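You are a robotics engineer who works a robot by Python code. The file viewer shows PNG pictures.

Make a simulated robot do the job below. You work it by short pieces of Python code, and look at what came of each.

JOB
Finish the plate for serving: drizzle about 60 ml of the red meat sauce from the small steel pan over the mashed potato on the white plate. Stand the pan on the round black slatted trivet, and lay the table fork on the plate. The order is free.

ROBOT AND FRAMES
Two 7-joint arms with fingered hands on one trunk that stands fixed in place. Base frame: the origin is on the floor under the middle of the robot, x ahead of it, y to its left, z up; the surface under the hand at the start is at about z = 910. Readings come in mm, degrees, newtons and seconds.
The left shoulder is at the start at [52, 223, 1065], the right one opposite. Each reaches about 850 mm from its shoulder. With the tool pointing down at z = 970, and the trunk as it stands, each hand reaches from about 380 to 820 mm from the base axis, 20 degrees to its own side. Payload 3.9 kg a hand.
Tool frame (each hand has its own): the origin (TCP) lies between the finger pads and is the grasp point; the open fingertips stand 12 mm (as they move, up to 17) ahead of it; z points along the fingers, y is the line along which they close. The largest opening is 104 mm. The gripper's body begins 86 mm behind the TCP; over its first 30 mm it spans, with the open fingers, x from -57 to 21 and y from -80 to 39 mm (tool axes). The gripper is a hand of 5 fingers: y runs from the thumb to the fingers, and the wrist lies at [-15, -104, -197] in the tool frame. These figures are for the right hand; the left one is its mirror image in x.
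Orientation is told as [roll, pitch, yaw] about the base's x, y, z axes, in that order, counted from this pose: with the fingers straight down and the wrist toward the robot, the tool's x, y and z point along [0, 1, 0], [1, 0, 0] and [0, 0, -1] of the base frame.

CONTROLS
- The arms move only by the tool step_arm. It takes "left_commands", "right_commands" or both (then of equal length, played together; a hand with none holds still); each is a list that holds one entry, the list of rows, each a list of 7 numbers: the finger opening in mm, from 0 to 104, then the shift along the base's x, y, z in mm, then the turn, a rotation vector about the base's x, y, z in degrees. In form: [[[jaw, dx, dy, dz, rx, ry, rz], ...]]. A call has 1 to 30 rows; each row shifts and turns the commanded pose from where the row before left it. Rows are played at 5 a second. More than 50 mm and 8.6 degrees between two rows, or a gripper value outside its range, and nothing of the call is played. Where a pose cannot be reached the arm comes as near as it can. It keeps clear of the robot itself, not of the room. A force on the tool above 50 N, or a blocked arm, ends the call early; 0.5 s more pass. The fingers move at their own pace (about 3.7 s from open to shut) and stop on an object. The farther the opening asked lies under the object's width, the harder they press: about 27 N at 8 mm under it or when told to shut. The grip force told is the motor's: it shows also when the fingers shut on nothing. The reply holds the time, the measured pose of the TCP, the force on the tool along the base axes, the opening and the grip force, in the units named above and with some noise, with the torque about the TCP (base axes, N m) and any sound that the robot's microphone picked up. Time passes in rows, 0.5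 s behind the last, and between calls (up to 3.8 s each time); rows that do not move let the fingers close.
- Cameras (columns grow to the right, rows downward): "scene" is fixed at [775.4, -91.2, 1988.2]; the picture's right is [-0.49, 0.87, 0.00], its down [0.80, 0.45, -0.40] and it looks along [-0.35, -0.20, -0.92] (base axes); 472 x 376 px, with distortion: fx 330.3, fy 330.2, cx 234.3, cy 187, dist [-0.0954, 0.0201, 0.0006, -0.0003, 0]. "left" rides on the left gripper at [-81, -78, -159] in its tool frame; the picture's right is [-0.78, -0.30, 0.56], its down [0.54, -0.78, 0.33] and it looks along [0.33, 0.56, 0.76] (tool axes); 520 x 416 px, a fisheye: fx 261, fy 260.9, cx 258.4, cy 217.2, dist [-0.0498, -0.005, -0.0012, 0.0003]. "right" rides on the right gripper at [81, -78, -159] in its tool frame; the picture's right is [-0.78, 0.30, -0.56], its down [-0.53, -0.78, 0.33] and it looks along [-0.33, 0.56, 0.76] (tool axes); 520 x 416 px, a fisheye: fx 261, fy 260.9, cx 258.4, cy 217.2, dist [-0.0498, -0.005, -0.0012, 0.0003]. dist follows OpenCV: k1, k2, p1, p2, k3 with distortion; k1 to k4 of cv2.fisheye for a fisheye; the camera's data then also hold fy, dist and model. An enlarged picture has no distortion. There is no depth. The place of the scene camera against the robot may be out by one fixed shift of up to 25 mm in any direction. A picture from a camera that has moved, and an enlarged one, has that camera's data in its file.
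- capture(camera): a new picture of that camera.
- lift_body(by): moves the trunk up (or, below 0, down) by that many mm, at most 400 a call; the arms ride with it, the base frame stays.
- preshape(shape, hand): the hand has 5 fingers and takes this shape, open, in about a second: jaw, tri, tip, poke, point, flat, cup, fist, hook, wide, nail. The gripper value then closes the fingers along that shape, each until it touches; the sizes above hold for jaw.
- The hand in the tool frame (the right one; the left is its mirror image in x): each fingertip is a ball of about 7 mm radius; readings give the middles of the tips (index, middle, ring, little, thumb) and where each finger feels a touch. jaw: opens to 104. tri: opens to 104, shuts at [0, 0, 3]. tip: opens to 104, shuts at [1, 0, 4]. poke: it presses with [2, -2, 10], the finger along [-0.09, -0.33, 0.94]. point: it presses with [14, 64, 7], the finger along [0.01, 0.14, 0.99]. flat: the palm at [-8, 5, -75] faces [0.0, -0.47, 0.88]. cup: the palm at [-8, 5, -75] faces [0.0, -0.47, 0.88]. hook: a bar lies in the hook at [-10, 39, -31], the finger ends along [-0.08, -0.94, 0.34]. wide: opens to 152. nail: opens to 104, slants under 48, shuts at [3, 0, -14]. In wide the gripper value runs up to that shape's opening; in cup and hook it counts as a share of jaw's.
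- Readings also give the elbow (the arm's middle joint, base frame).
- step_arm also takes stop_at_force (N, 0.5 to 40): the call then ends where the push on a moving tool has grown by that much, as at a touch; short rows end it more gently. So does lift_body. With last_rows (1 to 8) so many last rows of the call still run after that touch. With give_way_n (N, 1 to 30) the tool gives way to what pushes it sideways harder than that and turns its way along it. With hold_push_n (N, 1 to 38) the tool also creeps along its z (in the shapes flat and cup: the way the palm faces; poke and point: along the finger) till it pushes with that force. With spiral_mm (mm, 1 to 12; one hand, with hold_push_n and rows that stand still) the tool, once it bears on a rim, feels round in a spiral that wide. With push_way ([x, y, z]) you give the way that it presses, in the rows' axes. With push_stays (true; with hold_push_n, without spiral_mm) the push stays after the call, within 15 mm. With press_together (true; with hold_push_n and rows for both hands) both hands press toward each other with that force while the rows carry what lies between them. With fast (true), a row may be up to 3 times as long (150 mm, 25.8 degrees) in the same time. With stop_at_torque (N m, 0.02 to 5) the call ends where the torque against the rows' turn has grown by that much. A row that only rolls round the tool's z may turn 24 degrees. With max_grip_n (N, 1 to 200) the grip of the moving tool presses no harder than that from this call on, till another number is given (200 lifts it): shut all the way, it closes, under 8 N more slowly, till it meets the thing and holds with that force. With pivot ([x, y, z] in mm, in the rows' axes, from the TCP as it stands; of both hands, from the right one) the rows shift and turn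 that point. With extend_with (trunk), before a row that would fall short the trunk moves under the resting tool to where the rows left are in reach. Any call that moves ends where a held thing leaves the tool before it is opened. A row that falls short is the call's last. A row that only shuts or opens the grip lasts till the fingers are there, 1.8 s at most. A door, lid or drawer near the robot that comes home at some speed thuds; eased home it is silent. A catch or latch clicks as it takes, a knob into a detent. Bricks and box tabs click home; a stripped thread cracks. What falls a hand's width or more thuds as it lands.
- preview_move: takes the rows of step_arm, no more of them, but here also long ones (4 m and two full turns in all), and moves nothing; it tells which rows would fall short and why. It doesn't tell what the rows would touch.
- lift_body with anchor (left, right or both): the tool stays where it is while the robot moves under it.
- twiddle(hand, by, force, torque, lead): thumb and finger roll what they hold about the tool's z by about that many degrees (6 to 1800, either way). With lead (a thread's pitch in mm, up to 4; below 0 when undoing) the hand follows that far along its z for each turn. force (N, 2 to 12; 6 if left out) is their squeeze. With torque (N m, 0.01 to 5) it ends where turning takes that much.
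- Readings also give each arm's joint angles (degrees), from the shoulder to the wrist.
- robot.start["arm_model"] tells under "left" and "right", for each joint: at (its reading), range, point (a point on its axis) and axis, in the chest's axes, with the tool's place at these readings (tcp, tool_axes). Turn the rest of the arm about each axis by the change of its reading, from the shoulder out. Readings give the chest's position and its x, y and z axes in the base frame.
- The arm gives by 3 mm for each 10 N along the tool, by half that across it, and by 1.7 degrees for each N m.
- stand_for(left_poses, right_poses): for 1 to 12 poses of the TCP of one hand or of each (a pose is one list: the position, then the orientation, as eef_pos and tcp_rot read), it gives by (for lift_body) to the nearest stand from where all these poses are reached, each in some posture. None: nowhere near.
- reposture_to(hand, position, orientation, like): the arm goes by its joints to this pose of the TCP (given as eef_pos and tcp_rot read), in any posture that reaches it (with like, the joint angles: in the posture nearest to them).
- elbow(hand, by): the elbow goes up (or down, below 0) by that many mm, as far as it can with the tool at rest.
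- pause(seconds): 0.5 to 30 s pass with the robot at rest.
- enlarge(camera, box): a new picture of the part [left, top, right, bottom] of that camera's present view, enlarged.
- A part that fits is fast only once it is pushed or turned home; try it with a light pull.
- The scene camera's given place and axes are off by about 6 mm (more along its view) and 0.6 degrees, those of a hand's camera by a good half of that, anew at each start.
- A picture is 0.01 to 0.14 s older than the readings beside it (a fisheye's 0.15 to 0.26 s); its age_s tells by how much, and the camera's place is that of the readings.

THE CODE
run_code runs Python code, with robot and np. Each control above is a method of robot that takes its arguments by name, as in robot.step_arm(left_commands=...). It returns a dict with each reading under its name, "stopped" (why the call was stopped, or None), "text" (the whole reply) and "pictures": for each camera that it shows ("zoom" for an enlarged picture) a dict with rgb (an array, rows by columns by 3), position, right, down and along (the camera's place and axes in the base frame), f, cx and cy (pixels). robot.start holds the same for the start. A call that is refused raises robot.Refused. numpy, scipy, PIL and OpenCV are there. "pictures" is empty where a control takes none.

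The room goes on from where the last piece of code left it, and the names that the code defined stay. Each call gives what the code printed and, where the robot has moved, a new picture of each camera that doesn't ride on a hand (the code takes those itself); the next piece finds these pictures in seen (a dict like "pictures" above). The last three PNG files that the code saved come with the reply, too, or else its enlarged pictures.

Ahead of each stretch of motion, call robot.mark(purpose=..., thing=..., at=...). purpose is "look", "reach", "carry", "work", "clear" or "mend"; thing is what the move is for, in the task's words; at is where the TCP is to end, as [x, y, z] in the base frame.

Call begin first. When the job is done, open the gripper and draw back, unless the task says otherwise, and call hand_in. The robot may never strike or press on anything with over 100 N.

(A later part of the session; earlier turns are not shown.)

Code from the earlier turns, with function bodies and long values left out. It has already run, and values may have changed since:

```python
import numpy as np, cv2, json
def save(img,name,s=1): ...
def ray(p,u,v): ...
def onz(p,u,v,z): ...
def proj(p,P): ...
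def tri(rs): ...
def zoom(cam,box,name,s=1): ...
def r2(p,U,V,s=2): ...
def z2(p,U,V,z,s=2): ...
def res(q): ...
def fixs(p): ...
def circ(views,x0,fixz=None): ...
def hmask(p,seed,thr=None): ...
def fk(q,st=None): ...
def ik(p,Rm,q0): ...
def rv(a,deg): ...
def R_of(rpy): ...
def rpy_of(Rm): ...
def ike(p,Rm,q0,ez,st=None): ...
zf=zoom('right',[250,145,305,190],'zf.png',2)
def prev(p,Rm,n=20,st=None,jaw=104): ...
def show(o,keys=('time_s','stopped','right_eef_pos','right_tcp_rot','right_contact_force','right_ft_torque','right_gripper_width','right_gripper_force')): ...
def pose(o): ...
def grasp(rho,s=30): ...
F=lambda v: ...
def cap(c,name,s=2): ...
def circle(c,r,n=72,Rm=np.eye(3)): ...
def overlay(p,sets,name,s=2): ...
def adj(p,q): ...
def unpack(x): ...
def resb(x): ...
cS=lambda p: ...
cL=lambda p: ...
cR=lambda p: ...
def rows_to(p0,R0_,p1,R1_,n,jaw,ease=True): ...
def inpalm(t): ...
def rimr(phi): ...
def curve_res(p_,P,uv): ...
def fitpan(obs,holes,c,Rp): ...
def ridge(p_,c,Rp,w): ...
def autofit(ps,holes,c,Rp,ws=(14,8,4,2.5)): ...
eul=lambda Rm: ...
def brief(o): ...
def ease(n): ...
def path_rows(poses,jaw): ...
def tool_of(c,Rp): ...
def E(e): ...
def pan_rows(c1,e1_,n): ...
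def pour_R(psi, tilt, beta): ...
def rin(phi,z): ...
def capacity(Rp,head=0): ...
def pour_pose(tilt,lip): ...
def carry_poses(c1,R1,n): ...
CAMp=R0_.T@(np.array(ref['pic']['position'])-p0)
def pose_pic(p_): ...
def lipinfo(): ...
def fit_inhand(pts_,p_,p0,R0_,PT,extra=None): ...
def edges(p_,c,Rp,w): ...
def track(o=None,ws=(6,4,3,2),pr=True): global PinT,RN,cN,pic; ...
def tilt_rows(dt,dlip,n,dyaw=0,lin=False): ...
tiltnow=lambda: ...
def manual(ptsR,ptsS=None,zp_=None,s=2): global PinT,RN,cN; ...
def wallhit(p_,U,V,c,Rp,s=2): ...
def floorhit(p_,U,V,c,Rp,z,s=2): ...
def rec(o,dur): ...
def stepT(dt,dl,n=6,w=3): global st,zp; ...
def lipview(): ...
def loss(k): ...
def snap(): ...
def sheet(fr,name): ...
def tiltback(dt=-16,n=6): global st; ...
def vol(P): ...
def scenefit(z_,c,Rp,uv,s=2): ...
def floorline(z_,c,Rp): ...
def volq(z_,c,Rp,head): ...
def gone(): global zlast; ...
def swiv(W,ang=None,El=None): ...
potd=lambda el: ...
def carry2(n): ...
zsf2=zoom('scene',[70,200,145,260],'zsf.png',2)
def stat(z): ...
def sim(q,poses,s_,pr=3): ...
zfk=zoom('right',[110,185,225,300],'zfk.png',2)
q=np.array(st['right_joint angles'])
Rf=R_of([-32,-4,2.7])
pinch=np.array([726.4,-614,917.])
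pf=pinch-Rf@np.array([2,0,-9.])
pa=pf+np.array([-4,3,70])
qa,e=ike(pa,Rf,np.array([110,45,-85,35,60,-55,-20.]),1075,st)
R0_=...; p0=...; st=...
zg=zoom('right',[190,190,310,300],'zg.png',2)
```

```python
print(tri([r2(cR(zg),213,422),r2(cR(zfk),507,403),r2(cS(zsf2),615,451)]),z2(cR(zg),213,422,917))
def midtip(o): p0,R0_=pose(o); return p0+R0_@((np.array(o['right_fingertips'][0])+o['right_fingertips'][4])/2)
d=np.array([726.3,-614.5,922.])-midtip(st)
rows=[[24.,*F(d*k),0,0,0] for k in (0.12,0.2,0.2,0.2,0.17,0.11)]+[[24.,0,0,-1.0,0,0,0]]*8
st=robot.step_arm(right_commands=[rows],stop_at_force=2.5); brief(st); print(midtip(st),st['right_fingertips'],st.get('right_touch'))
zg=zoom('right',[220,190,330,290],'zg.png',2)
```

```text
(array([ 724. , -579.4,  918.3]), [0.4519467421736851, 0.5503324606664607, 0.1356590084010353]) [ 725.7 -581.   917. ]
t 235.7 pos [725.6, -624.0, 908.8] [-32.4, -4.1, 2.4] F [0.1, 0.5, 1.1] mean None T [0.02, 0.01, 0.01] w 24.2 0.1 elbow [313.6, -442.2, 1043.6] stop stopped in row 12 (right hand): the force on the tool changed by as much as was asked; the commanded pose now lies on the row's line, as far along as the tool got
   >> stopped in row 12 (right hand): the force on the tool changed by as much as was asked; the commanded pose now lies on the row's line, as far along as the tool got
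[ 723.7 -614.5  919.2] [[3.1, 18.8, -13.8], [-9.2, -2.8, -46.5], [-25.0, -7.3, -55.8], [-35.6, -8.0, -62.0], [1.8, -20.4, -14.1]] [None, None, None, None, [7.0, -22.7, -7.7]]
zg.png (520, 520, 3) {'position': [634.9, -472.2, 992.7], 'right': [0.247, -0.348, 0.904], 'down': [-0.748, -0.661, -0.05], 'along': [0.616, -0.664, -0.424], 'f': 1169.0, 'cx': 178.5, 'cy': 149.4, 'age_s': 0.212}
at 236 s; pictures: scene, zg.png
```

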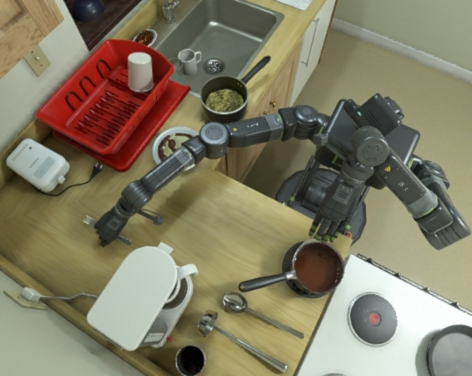

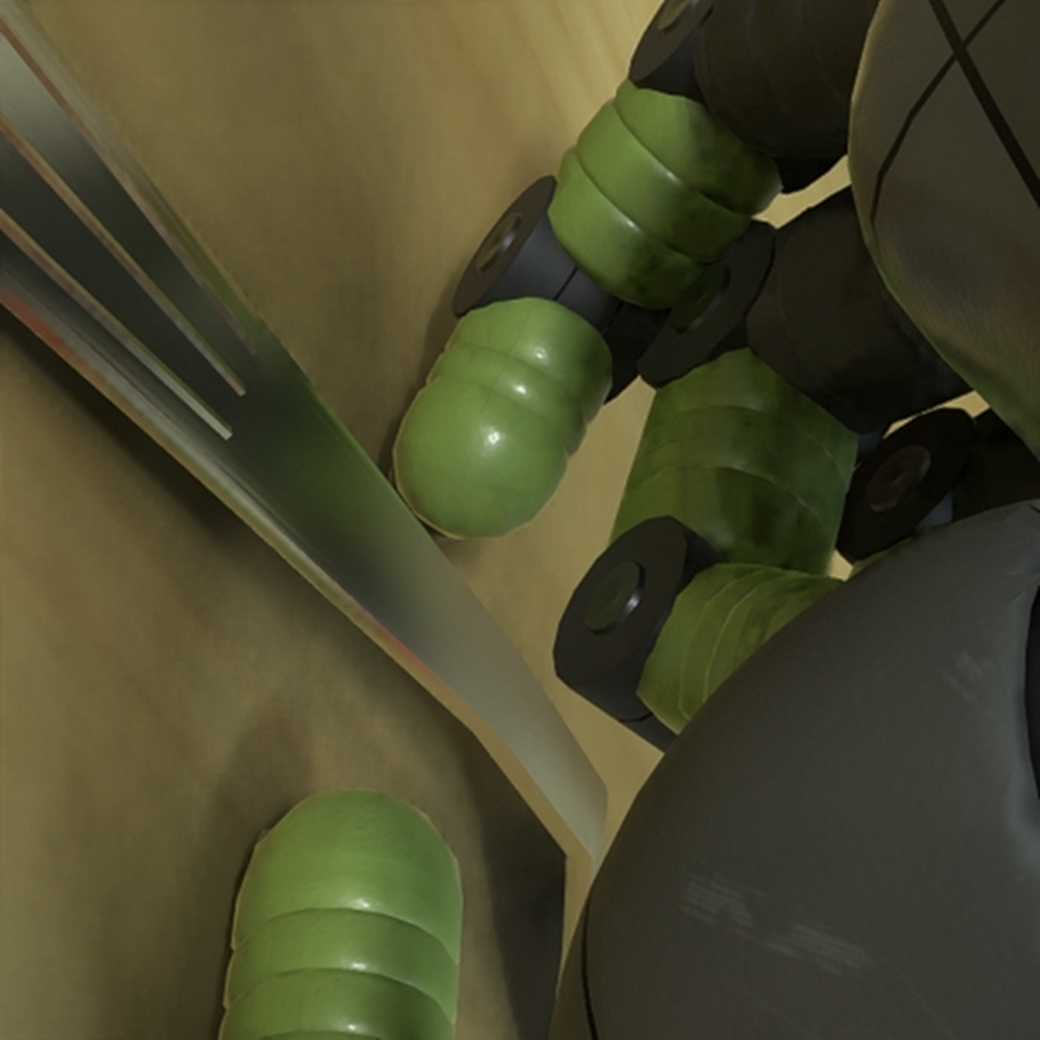

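```python
rows=[[20.,1.3,0,0.2,0,0,0],[16.,1.3,0,0,0,0,0]]+[[0.]*7]*10
st=robot.step_arm(right_commands=[rows],max_grip_n=7); brief(st); print(midtip(st),st['right_fingertips'],st.get('right_touch'))
zg=zoom('right',[220,190,330,290],'zg.png',2)
pic=cap('right','r.png')
```

```text
t 239.1 pos [729.4, -623.3, 907.1] [-32.4, -4.1, 2.4] F [-0.8, 0.2, -0.1] mean [-0.05, 0.15, -0.14] T [0.03, 0.03, 0.03] w 0.1 3.4 elbow [323.3, -439.2, 1042.6] stop None
[ 726.4 -612.   917.8] [[4.7, 5.2, -14.4], [-8.9, -4.6, -54.0], [-25.1, -6.7, -61.0], [-35.6, -7.9, -66.9], [2.9, -8.7, -16.1]] None
zg.png (520, 520, 3) {'position': [638.6, -472.7, 992.6], 'right': [0.246, -0.349, 0.904], 'down': [-0.749, -0.661, -0.052], 'along': [0.616, -0.664, -0.423], 'f': 1169.0, 'cx': 178.5, 'cy': 149.4, 'age_s': 0.2}
at 239 s; pictures: scene, zg.png, r.png
```

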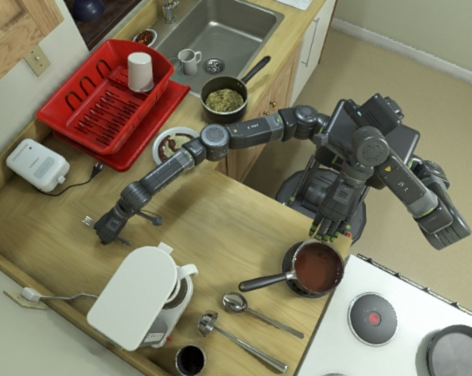

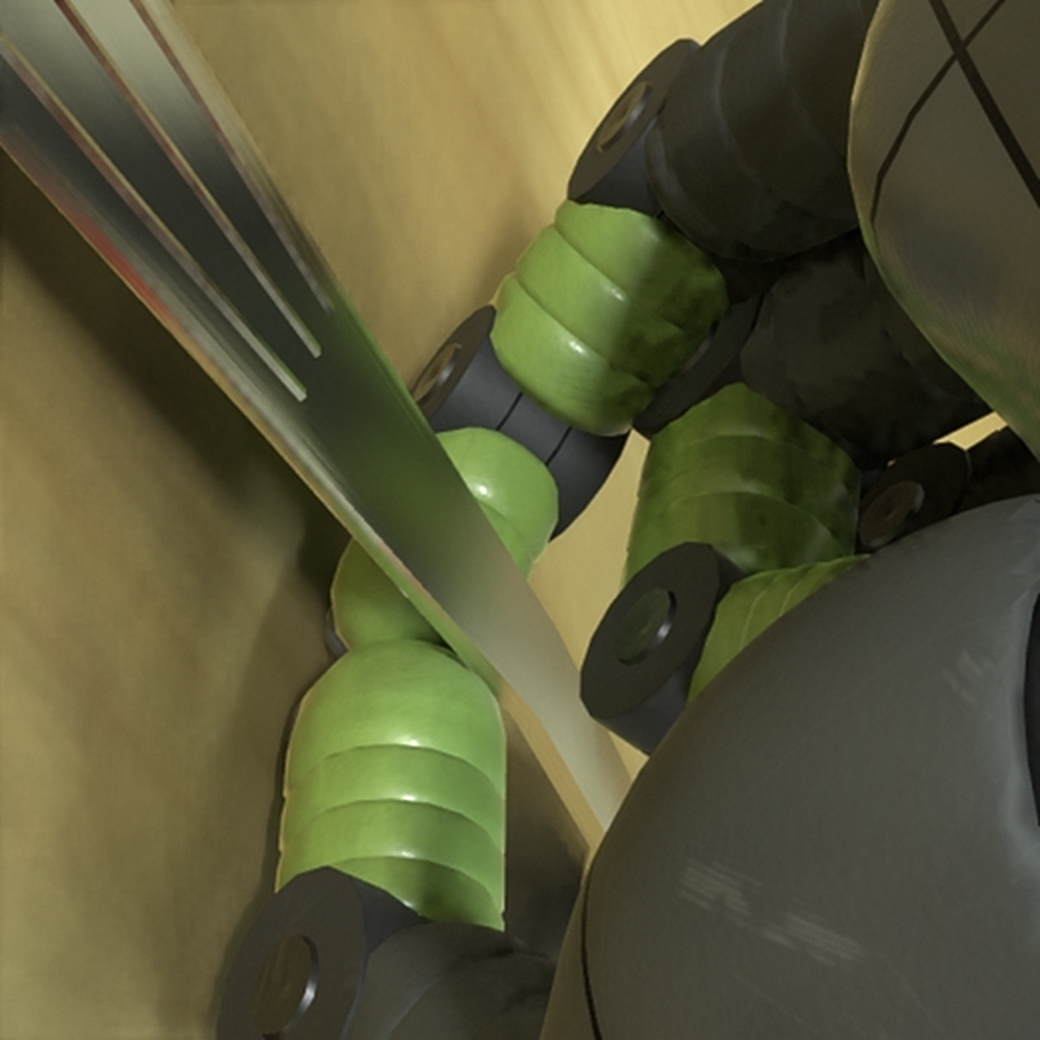

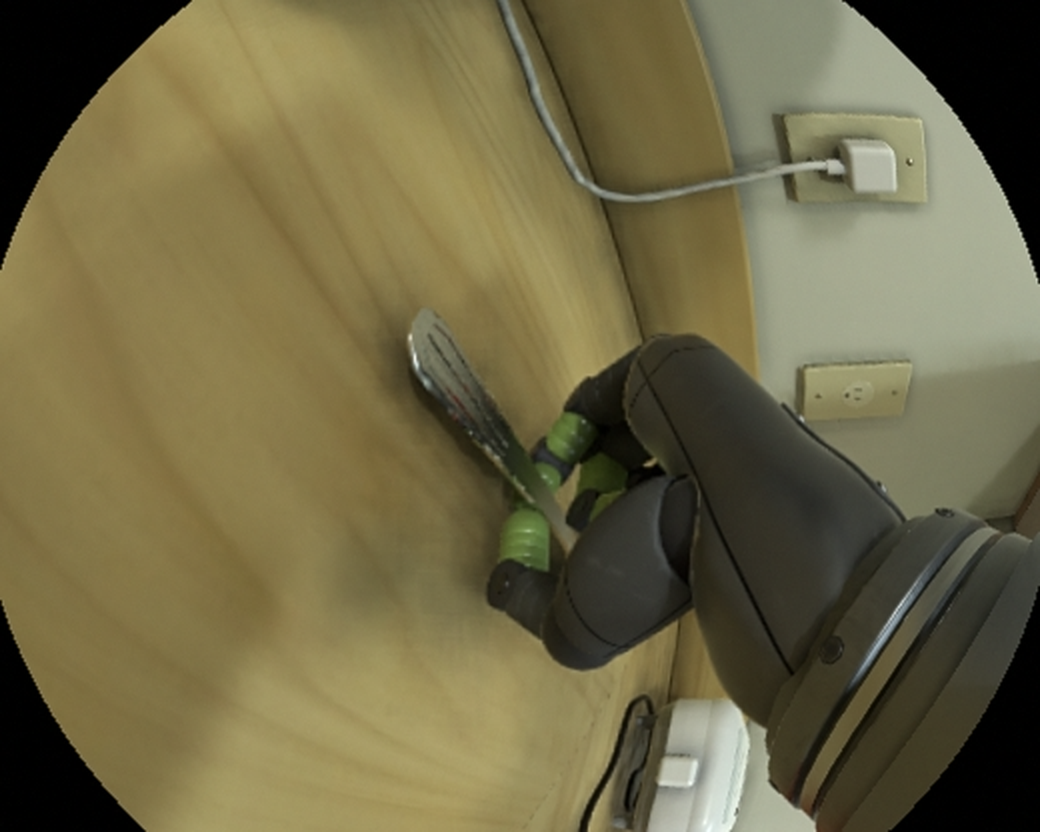

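```python
robot.mark(purpose='mend',thing='table fork',at=[726,-612,921])
rows=[[float(j),0,0,0.2,0,0,0] for j in (6,12,18,24,28,28,28)]
p0,R0_=pose(st); Rf=R_of([-30,-2,2.7])
rows+=rows_to(p0,R0_,p0+[-6,10,48],Rf,6,28)
st=robot.step_arm(right_commands=[rows]); brief(st)
st=robot.preshape(shape='tip',hand='right'); brief(st); print(st['right_fingertips'],st['right_joint angles'])
pic=cap('right','r.png')
zg=zoom('right',[165,180,300,300],'zg.png',2)
```

```text
t 243.4 pos [725.8, -614.0, 959.0] [-29.5, -2.1, 2.8] F [-0.2, 0.4, -0.1] mean None T [-0.04, 0.0, 0.01] w 29.1 0.0 elbow [341.6, -402.3, 1072.2] stop None
t 244.3 pos [725.7, -614.2, 959.0] [-29.5, -2.1, 2.8] F [-0.1, 0.3, 0.0] mean None T [0.01, 0.0, 0.02] w 100.2 0.0 elbow [341.6, -402.3, 1072.2] stop None
[[-0.3, 54.8, 2.7], [-9.2, -4.2, -47.0], [-24.7, -6.6, -55.1], [-35.7, -7.6, -61.0], [2.1, -58.6, 2.0]] [117.4, 36.8, -89.4, 15.1, 77.7, -55.7, -33.3]
zg.png (520, 520, 3) {'position': [636.4, -469.2, 1052.1], 'right': [0.284, -0.388, 0.877], 'down': [-0.746, -0.664, -0.052], 'along': [0.603, -0.639, -0.478], 'f': 926.8, 'cx': 364.3, 'cy': 168.3, 'age_s': 0.219}
at 244 s; pictures: scene, r.png, zg.png
```

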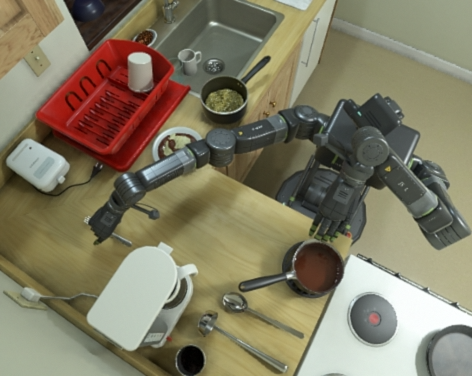

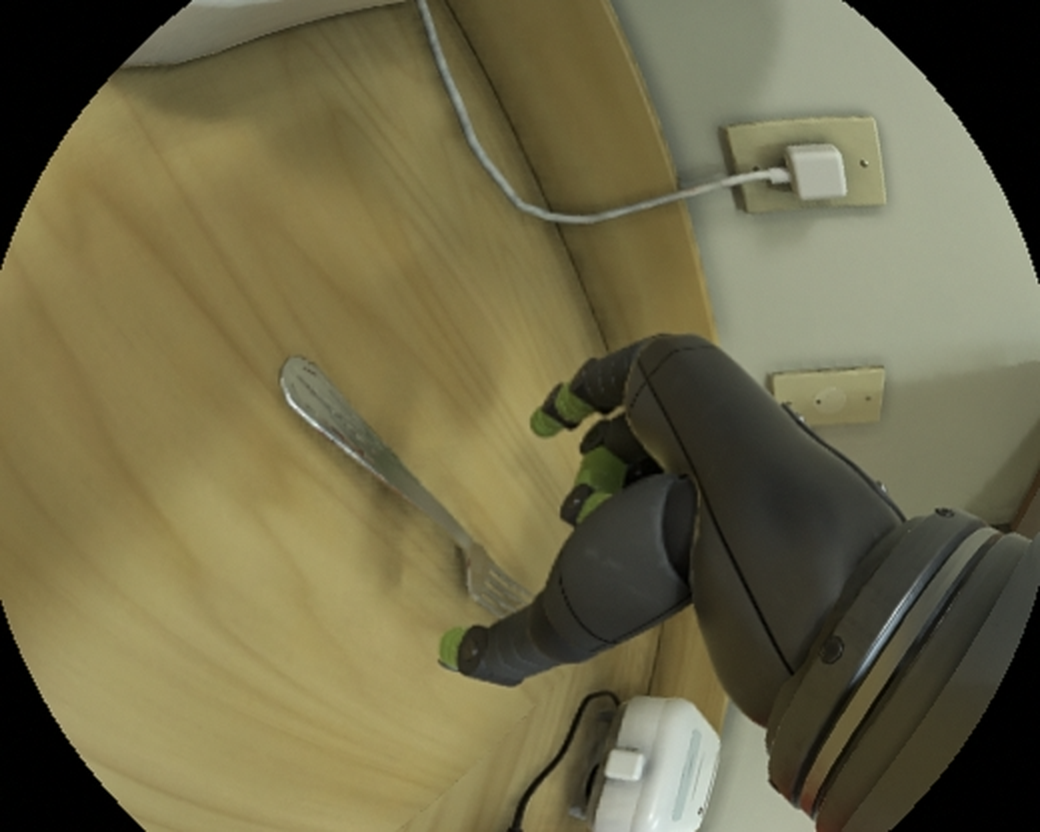

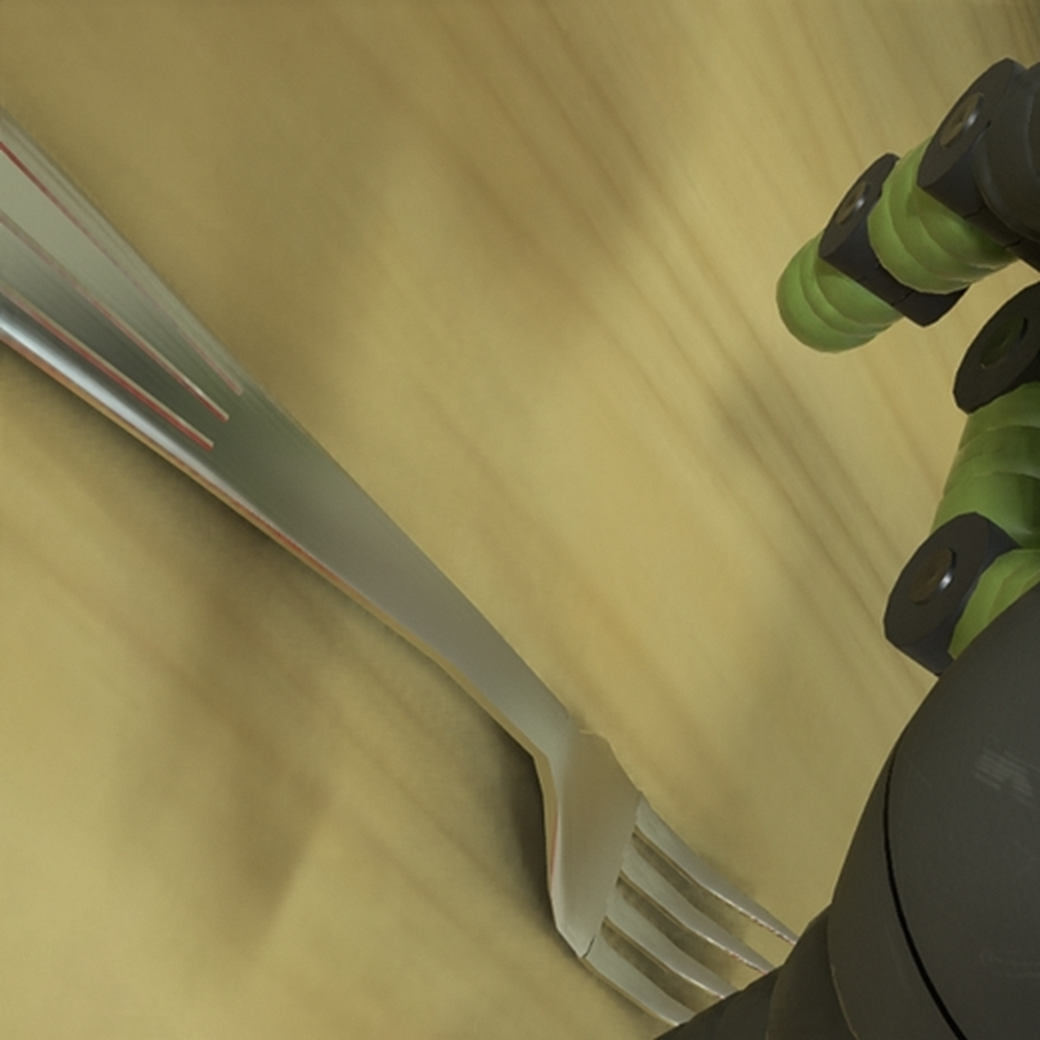

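```python
G=z2(cR(zg),227,418,918.3);N_=z2(cR(zg),557,742,923.5); print(G,N_)
pinch=G+(N_-G)*(31/65.); fyaw=np.degrees(np.arctan2((N_-G)[0],-(N_-G)[1])); print(pinch,fyaw)
Rf=R_of([-30,-1.5,fyaw]); p0,R0_=pose(st)
pf=np.r_[pinch[:2],929]-Rf@np.array([1,-0.5,3.5])-[0,1.5,0]
robot.mark(purpose='reach',thing='table fork',at=F(pf-[0,0,11]))
st=robot.step_arm(right_commands=[rows_to(p0,R0_,pf,Rf,14,24)],max_grip_n=200); brief(st); print(midtip(st),st['right_fingertips'])
d=np.r_[pinch[0],pinch[1]-1.5,921.]-midtip(st)
rows=[[24.,*F(d*k),0,0,0] for k in (0.3,0.4,0.3)]+[[24.,0,0,-0.8,0,0,0]]*8
st=robot.step_arm(right_commands=[rows],stop_at_force=2.5); brief(st); print(midtip(st),st['right_fingertips'],st.get('right_touch'))
p0,R0_=pose(st); print([p0+R0_@st['right_fingertips'][i] for i in (0,4)])
zg=zoom('right',[205,190,315,290],'zg.png',2)
```

```text
[ 726.1 -574.5  918.3] [ 726.8 -637.6  923.5]
[ 726.4 -604.6  920.8] 0.6741529515617867
t 249.0 pos [724.3, -604.7, 931.7] [-30.2, -1.5, 0.9] F [-0.9, 0.1, 0.5] mean None T [0.04, 0.02, 0.01] w 23.2 0.1 elbow [326.3, -429.2, 1056.5] stop None
[ 724.  -607.   929.3] [[-0.3, 19.5, 3.7], [-9.2, -4.2, -47.0], [-24.7, -6.6, -55.1], [-37.0, -8.0, -61.2], [-1.3, -20.2, 2.7]]
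t 250.8 pos [727.6, -604.1, 924.3] [-30.2, -1.4, 0.9] F [-0.8, 0.3, -0.2] mean None T [-0.02, -0.01, 0.0] w 23.2 0.0 elbow [329.2, -427.2, 1051.3] stop stopped in row 7 (right hand): the force on the tool changed by as much as was asked; the commanded pose now lies on the row's line, as far along as the tool got
   >> stopped in row 7 (right hand): the force on the tool changed by as much as was asked; the commanded pose now lies on the row's line, as far along as the tool got
[ 727.3 -606.4  921.9] [[-0.3, 19.5, 3.7], [-9.2, -4.2, -47.0], [-24.7, -6.6, -55.1], [-37.0, -8.0, -61.2], [-1.3, -20.2, 2.7]] [None, None, None, None, [3.9, -23.1, 12.4]]
[array([ 747.2, -605.9,  921.7]), array([ 707.5, -606.9,  922.1])]
zg.png (520, 520, 3) {'position': [644.0, -455.2, 1016.8], 'right': [0.279, -0.388, 0.878], 'down': [-0.766, -0.642, -0.04], 'along': [0.579, -0.662, -0.476], 'f': 1176.0, 'cx': 252.0, 'cy': 150.0, 'age_s': 0.221}
at 251 s; pictures: scene, zg.png
```

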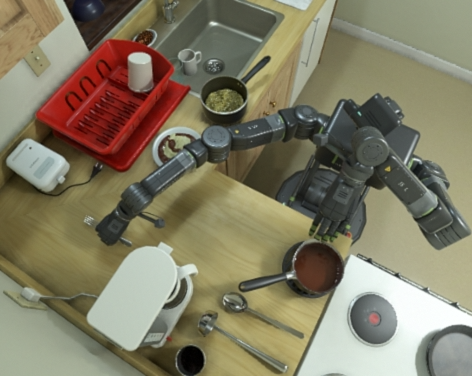

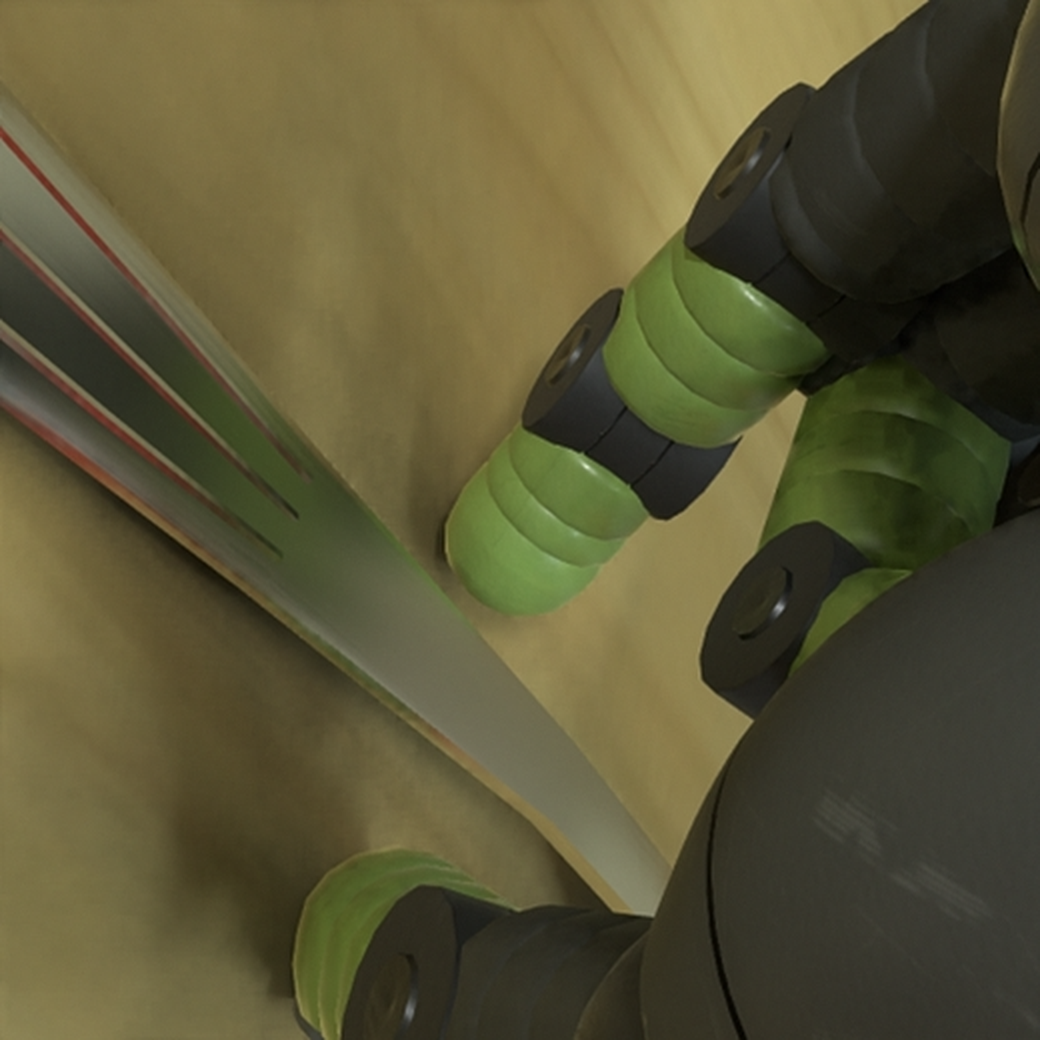

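```python
rows=[[20.,-0.5,0,-0.3,0,0,0],[16.,-0.3,0,0,0,0,0]]+[[0.]*7]*9
st=robot.step_arm(right_commands=[rows],max_grip_n=5); brief(st); print(midtip(st),st['right_fingertips'],st.get('right_touch'))
zg=zoom('right',[205,190,315,290],'zg.png',2)
pic=cap('right','r.png')
```

```text
t 253.5 pos [727.5, -604.2, 923.8] [-30.2, -1.5, 0.9] F [-0.2, 0.4, 0.5] mean [-0.29, 0.4, 0.89] T [0.0, 0.03, 0.02] w 15.0 2.7 elbow [328.4, -425.8, 1052.2] stop None
[ 727.6 -604.9  921.7] [[0.8, 12.4, 2.5], [-7.4, -3.4, -54.1], [-24.6, -6.0, -60.3], [-37.1, -7.6, -66.4], [0.0, -12.3, 1.8]] [[1.0, 5.0, 1.7], None, None, None, [3.2, -11.4, 9.1]]
zg.png (520, 520, 3) {'position': [643.8, -455.3, 1016.3], 'right': [0.279, -0.388, 0.879], 'down': [-0.766, -0.642, -0.04], 'along': [0.58, -0.661, -0.476], 'f': 1176.0, 'cx': 252.0, 'cy': 150.0, 'age_s': 0.215}
at 254 s; pictures: scene, zg.png, r.png
```

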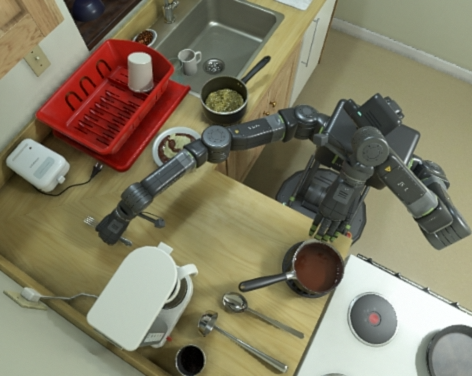

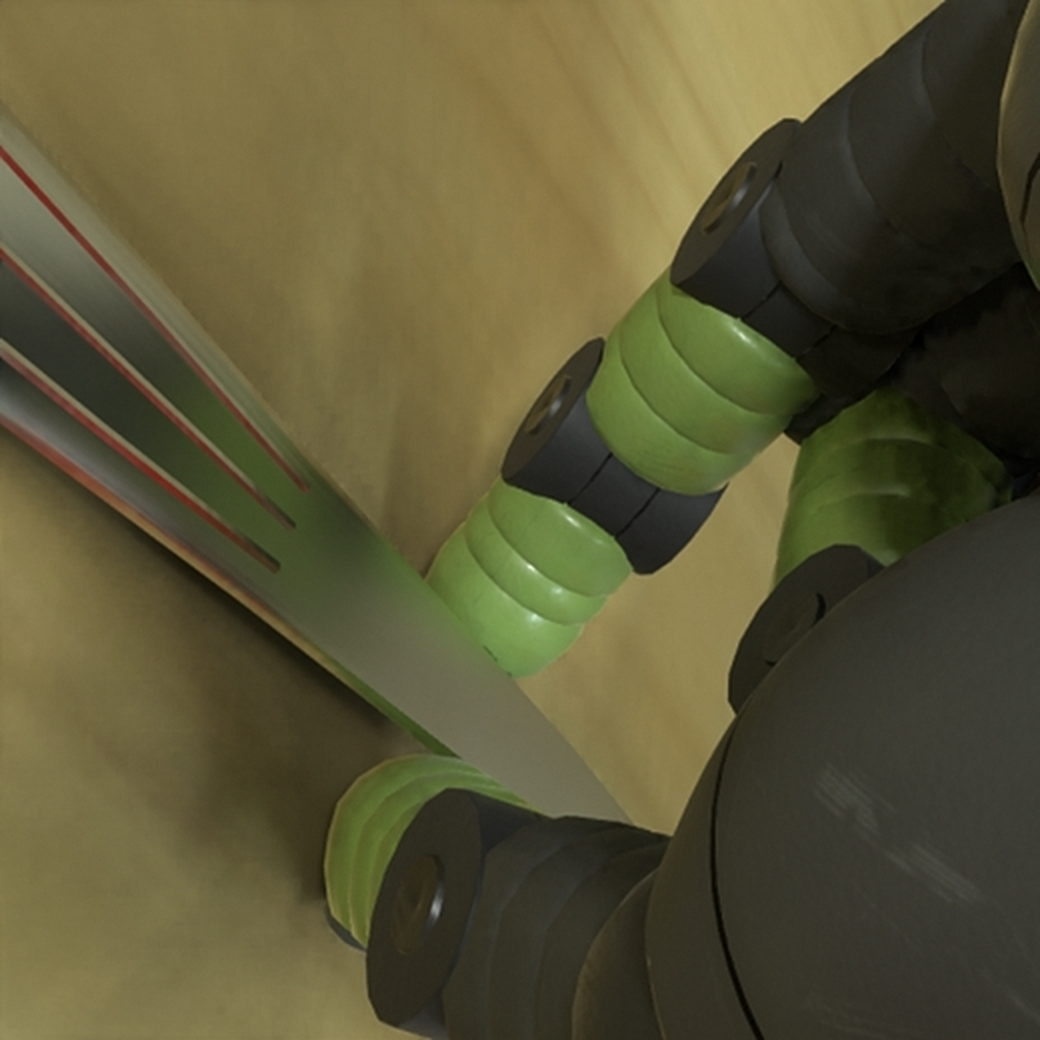

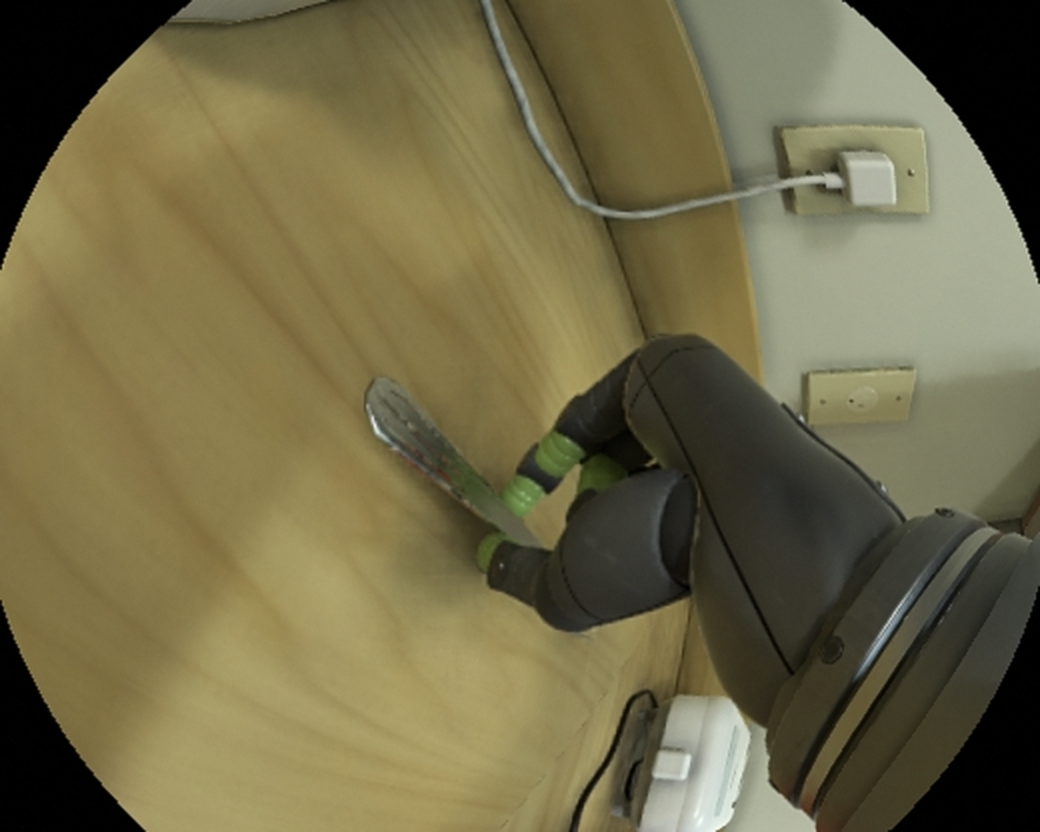

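```python
robot.mark(purpose='carry',thing='table fork to the white plate',at=[405,-570,945])
p0,R0_=pose(st); pick=(p0.copy(),R0_.copy()); zg_pick=zg
rows=[[0.]*7]*2+[[0.,0,0,1.0,0,0,0],[0.,0,0,2.0,0,0,0],[0.,-0.5,0,3.5,0,0,0],[0.,-2,0.3,4.5,0,0,0],[0.,-4,0.6,4.5,0,0,0],[0.,-5,0.8,3.5,0,0,0],[0.,-4,0.6,2,0,0,0],[0.,-2,0.3,1,0,0,0]]
st=robot.step_arm(right_commands=[rows]); brief(st); print(midtip(st),st['right_fingertips'],st.get('right_touch'))
zg=zoom('right',[205,190,315,290],'zg.png',2)
pic=cap('right','r.png')
zgs=zoom('scene',[70,195,145,260],'zgs.png',2)
```

```text
t 256.0 pos [709.4, -600.8, 945.3] [-30.2, -1.5, 0.9] F [0.4, 0.6, 0.5] mean None T [-0.02, 0.02, 0.01] w 10.3 3.8 elbow [303.0, -452.2, 1058.8] stop None
[ 708.9 -601.4  942.1] [[1.6, 10.2, 3.9], [-7.4, -3.4, -54.1], [-24.6, -6.0, -60.3], [-37.1, -7.6, -66.4], [0.6, -11.3, 2.1]] [[1.0, 4.1, 3.1], None, None, None, [0.5, -5.2, 1.5]]
zg.png (520, 520, 3) {'position': [625.3, -451.9, 1037.3], 'right': [0.275, -0.386, 0.88], 'down': [-0.766, -0.642, -0.042], 'along': [0.581, -0.663, -0.473], 'f': 1176.0, 'cx': 252.0, 'cy': 150.0, 'age_s': 0.193}
zgs.png (376, 472, 3) {'position': [775.4, -91.2, 1988.2], 'right': [-0.489, 0.872, 0.0], 'down': [0.799, 0.447, -0.402], 'along': [-0.351, -0.196, -0.916], 'f': 1855.6, 'cx': 962.8, 'cy': -45.2, 'age_s': 0.098}
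at 256 s; pictures: scene, zg.png, r.png, zgs.png
```

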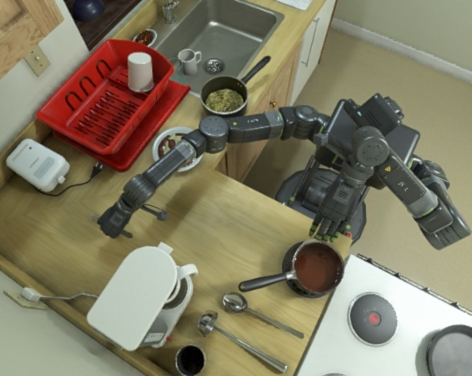

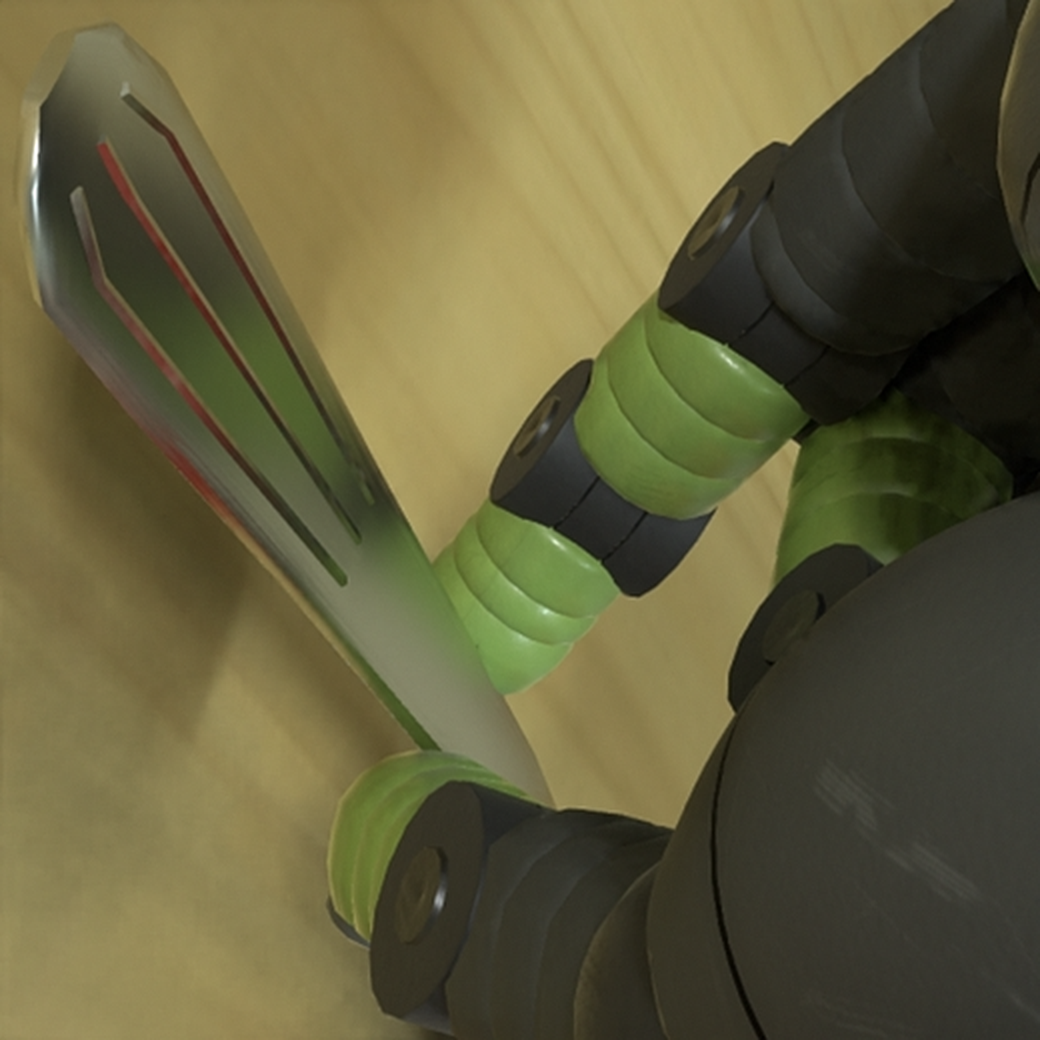

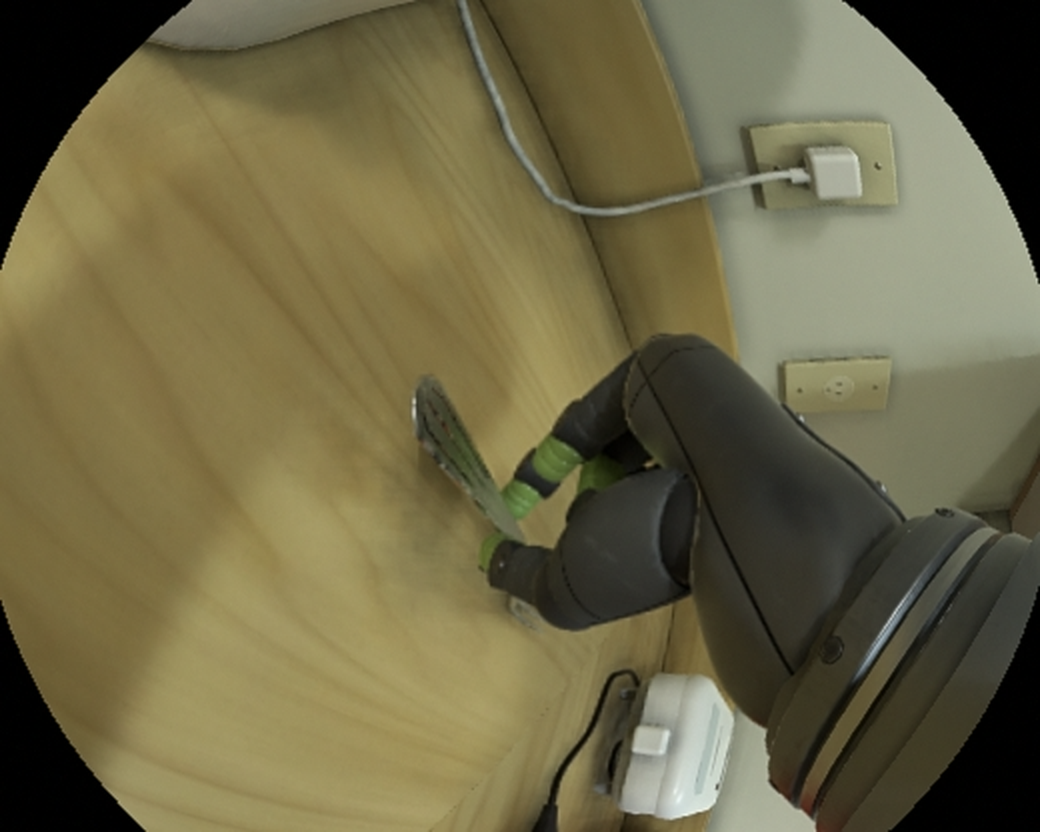

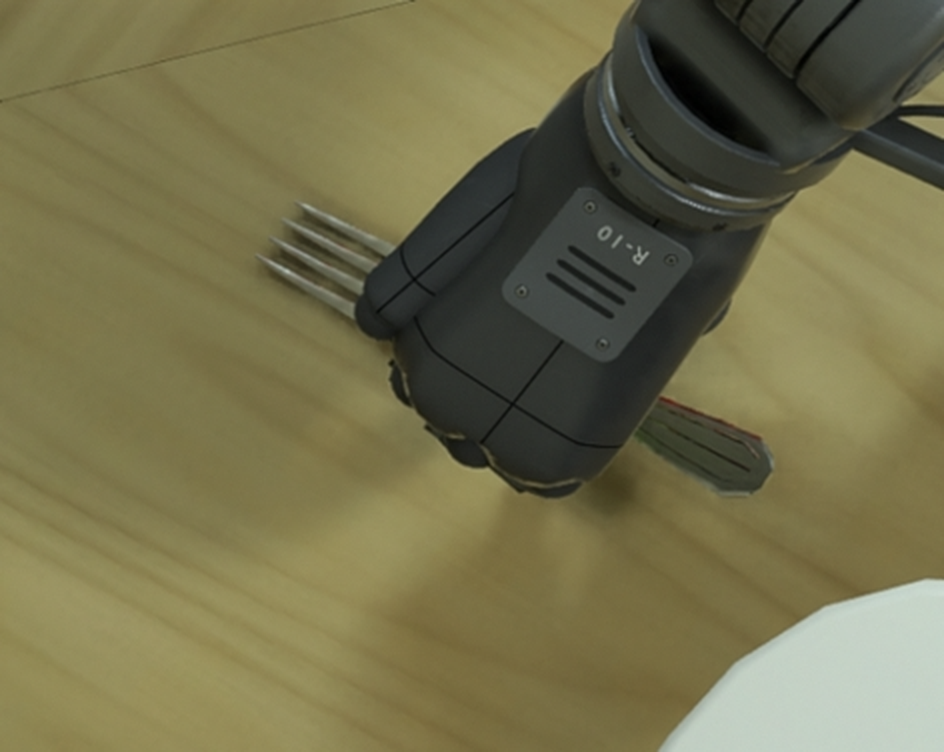

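```python
rows=[[0.]*7]*7+[[0.,-0.5,0,1.5,0,0,0],[0.,-1.5,0,3.5,0,0,0],[0.,-3,0.3,4.5,0,0,0],[0.,-3,0.6,4.5,0,0,0],[0.,-2,0.6,3,0,0,0],[0.,-1,0.3,1,0,0,0]]
st=robot.step_arm(right_commands=[rows],max_grip_n=13); brief(st); print(midtip(st),st['right_fingertips'],st.get('right_touch'))
zg=zoom('right',[205,190,315,290],'zg.png',2)
pic=cap('right','r.png')
zgs=zoom('scene',[70,195,145,260],'zgs.png',2)
```

```text
t 258.9 pos [698.5, -601.4, 962.1] [-30.2, -1.5, 0.9] F [-0.4, 0.6, 0.3] mean None T [0.02, 0.02, 0.05] w 0.3 6.1 elbow [295.2, -457.5, 1066.6] stop None
[ 698.3 -602.3  958.2] [[2.5, 5.2, 4.0], [-7.9, -2.3, -59.6], [-24.7, -5.7, -64.4], [-36.6, -6.2, -70.7], [-0.2, -5.8, 3.6]] None
zg.png (520, 520, 3) {'position': [613.9, -451.9, 1055.8], 'right': [0.277, -0.387, 0.88], 'down': [-0.766, -0.642, -0.041], 'along': [0.58, -0.662, -0.474], 'f': 1176.0, 'cx': 252.0, 'cy': 150.0, 'age_s': 0.203}
zgs.png (376, 472, 3) {'position': [775.4, -91.2, 1988.2], 'right': [-0.489, 0.872, 0.0], 'down': [0.799, 0.447, -0.402], 'along': [-0.351, -0.196, -0.916], 'f': 1855.6, 'cx': 962.8, 'cy': -45.2, 'age_s': 0.075}
at 259 s; pictures: scene, zg.png, r.png, zgs.png
```

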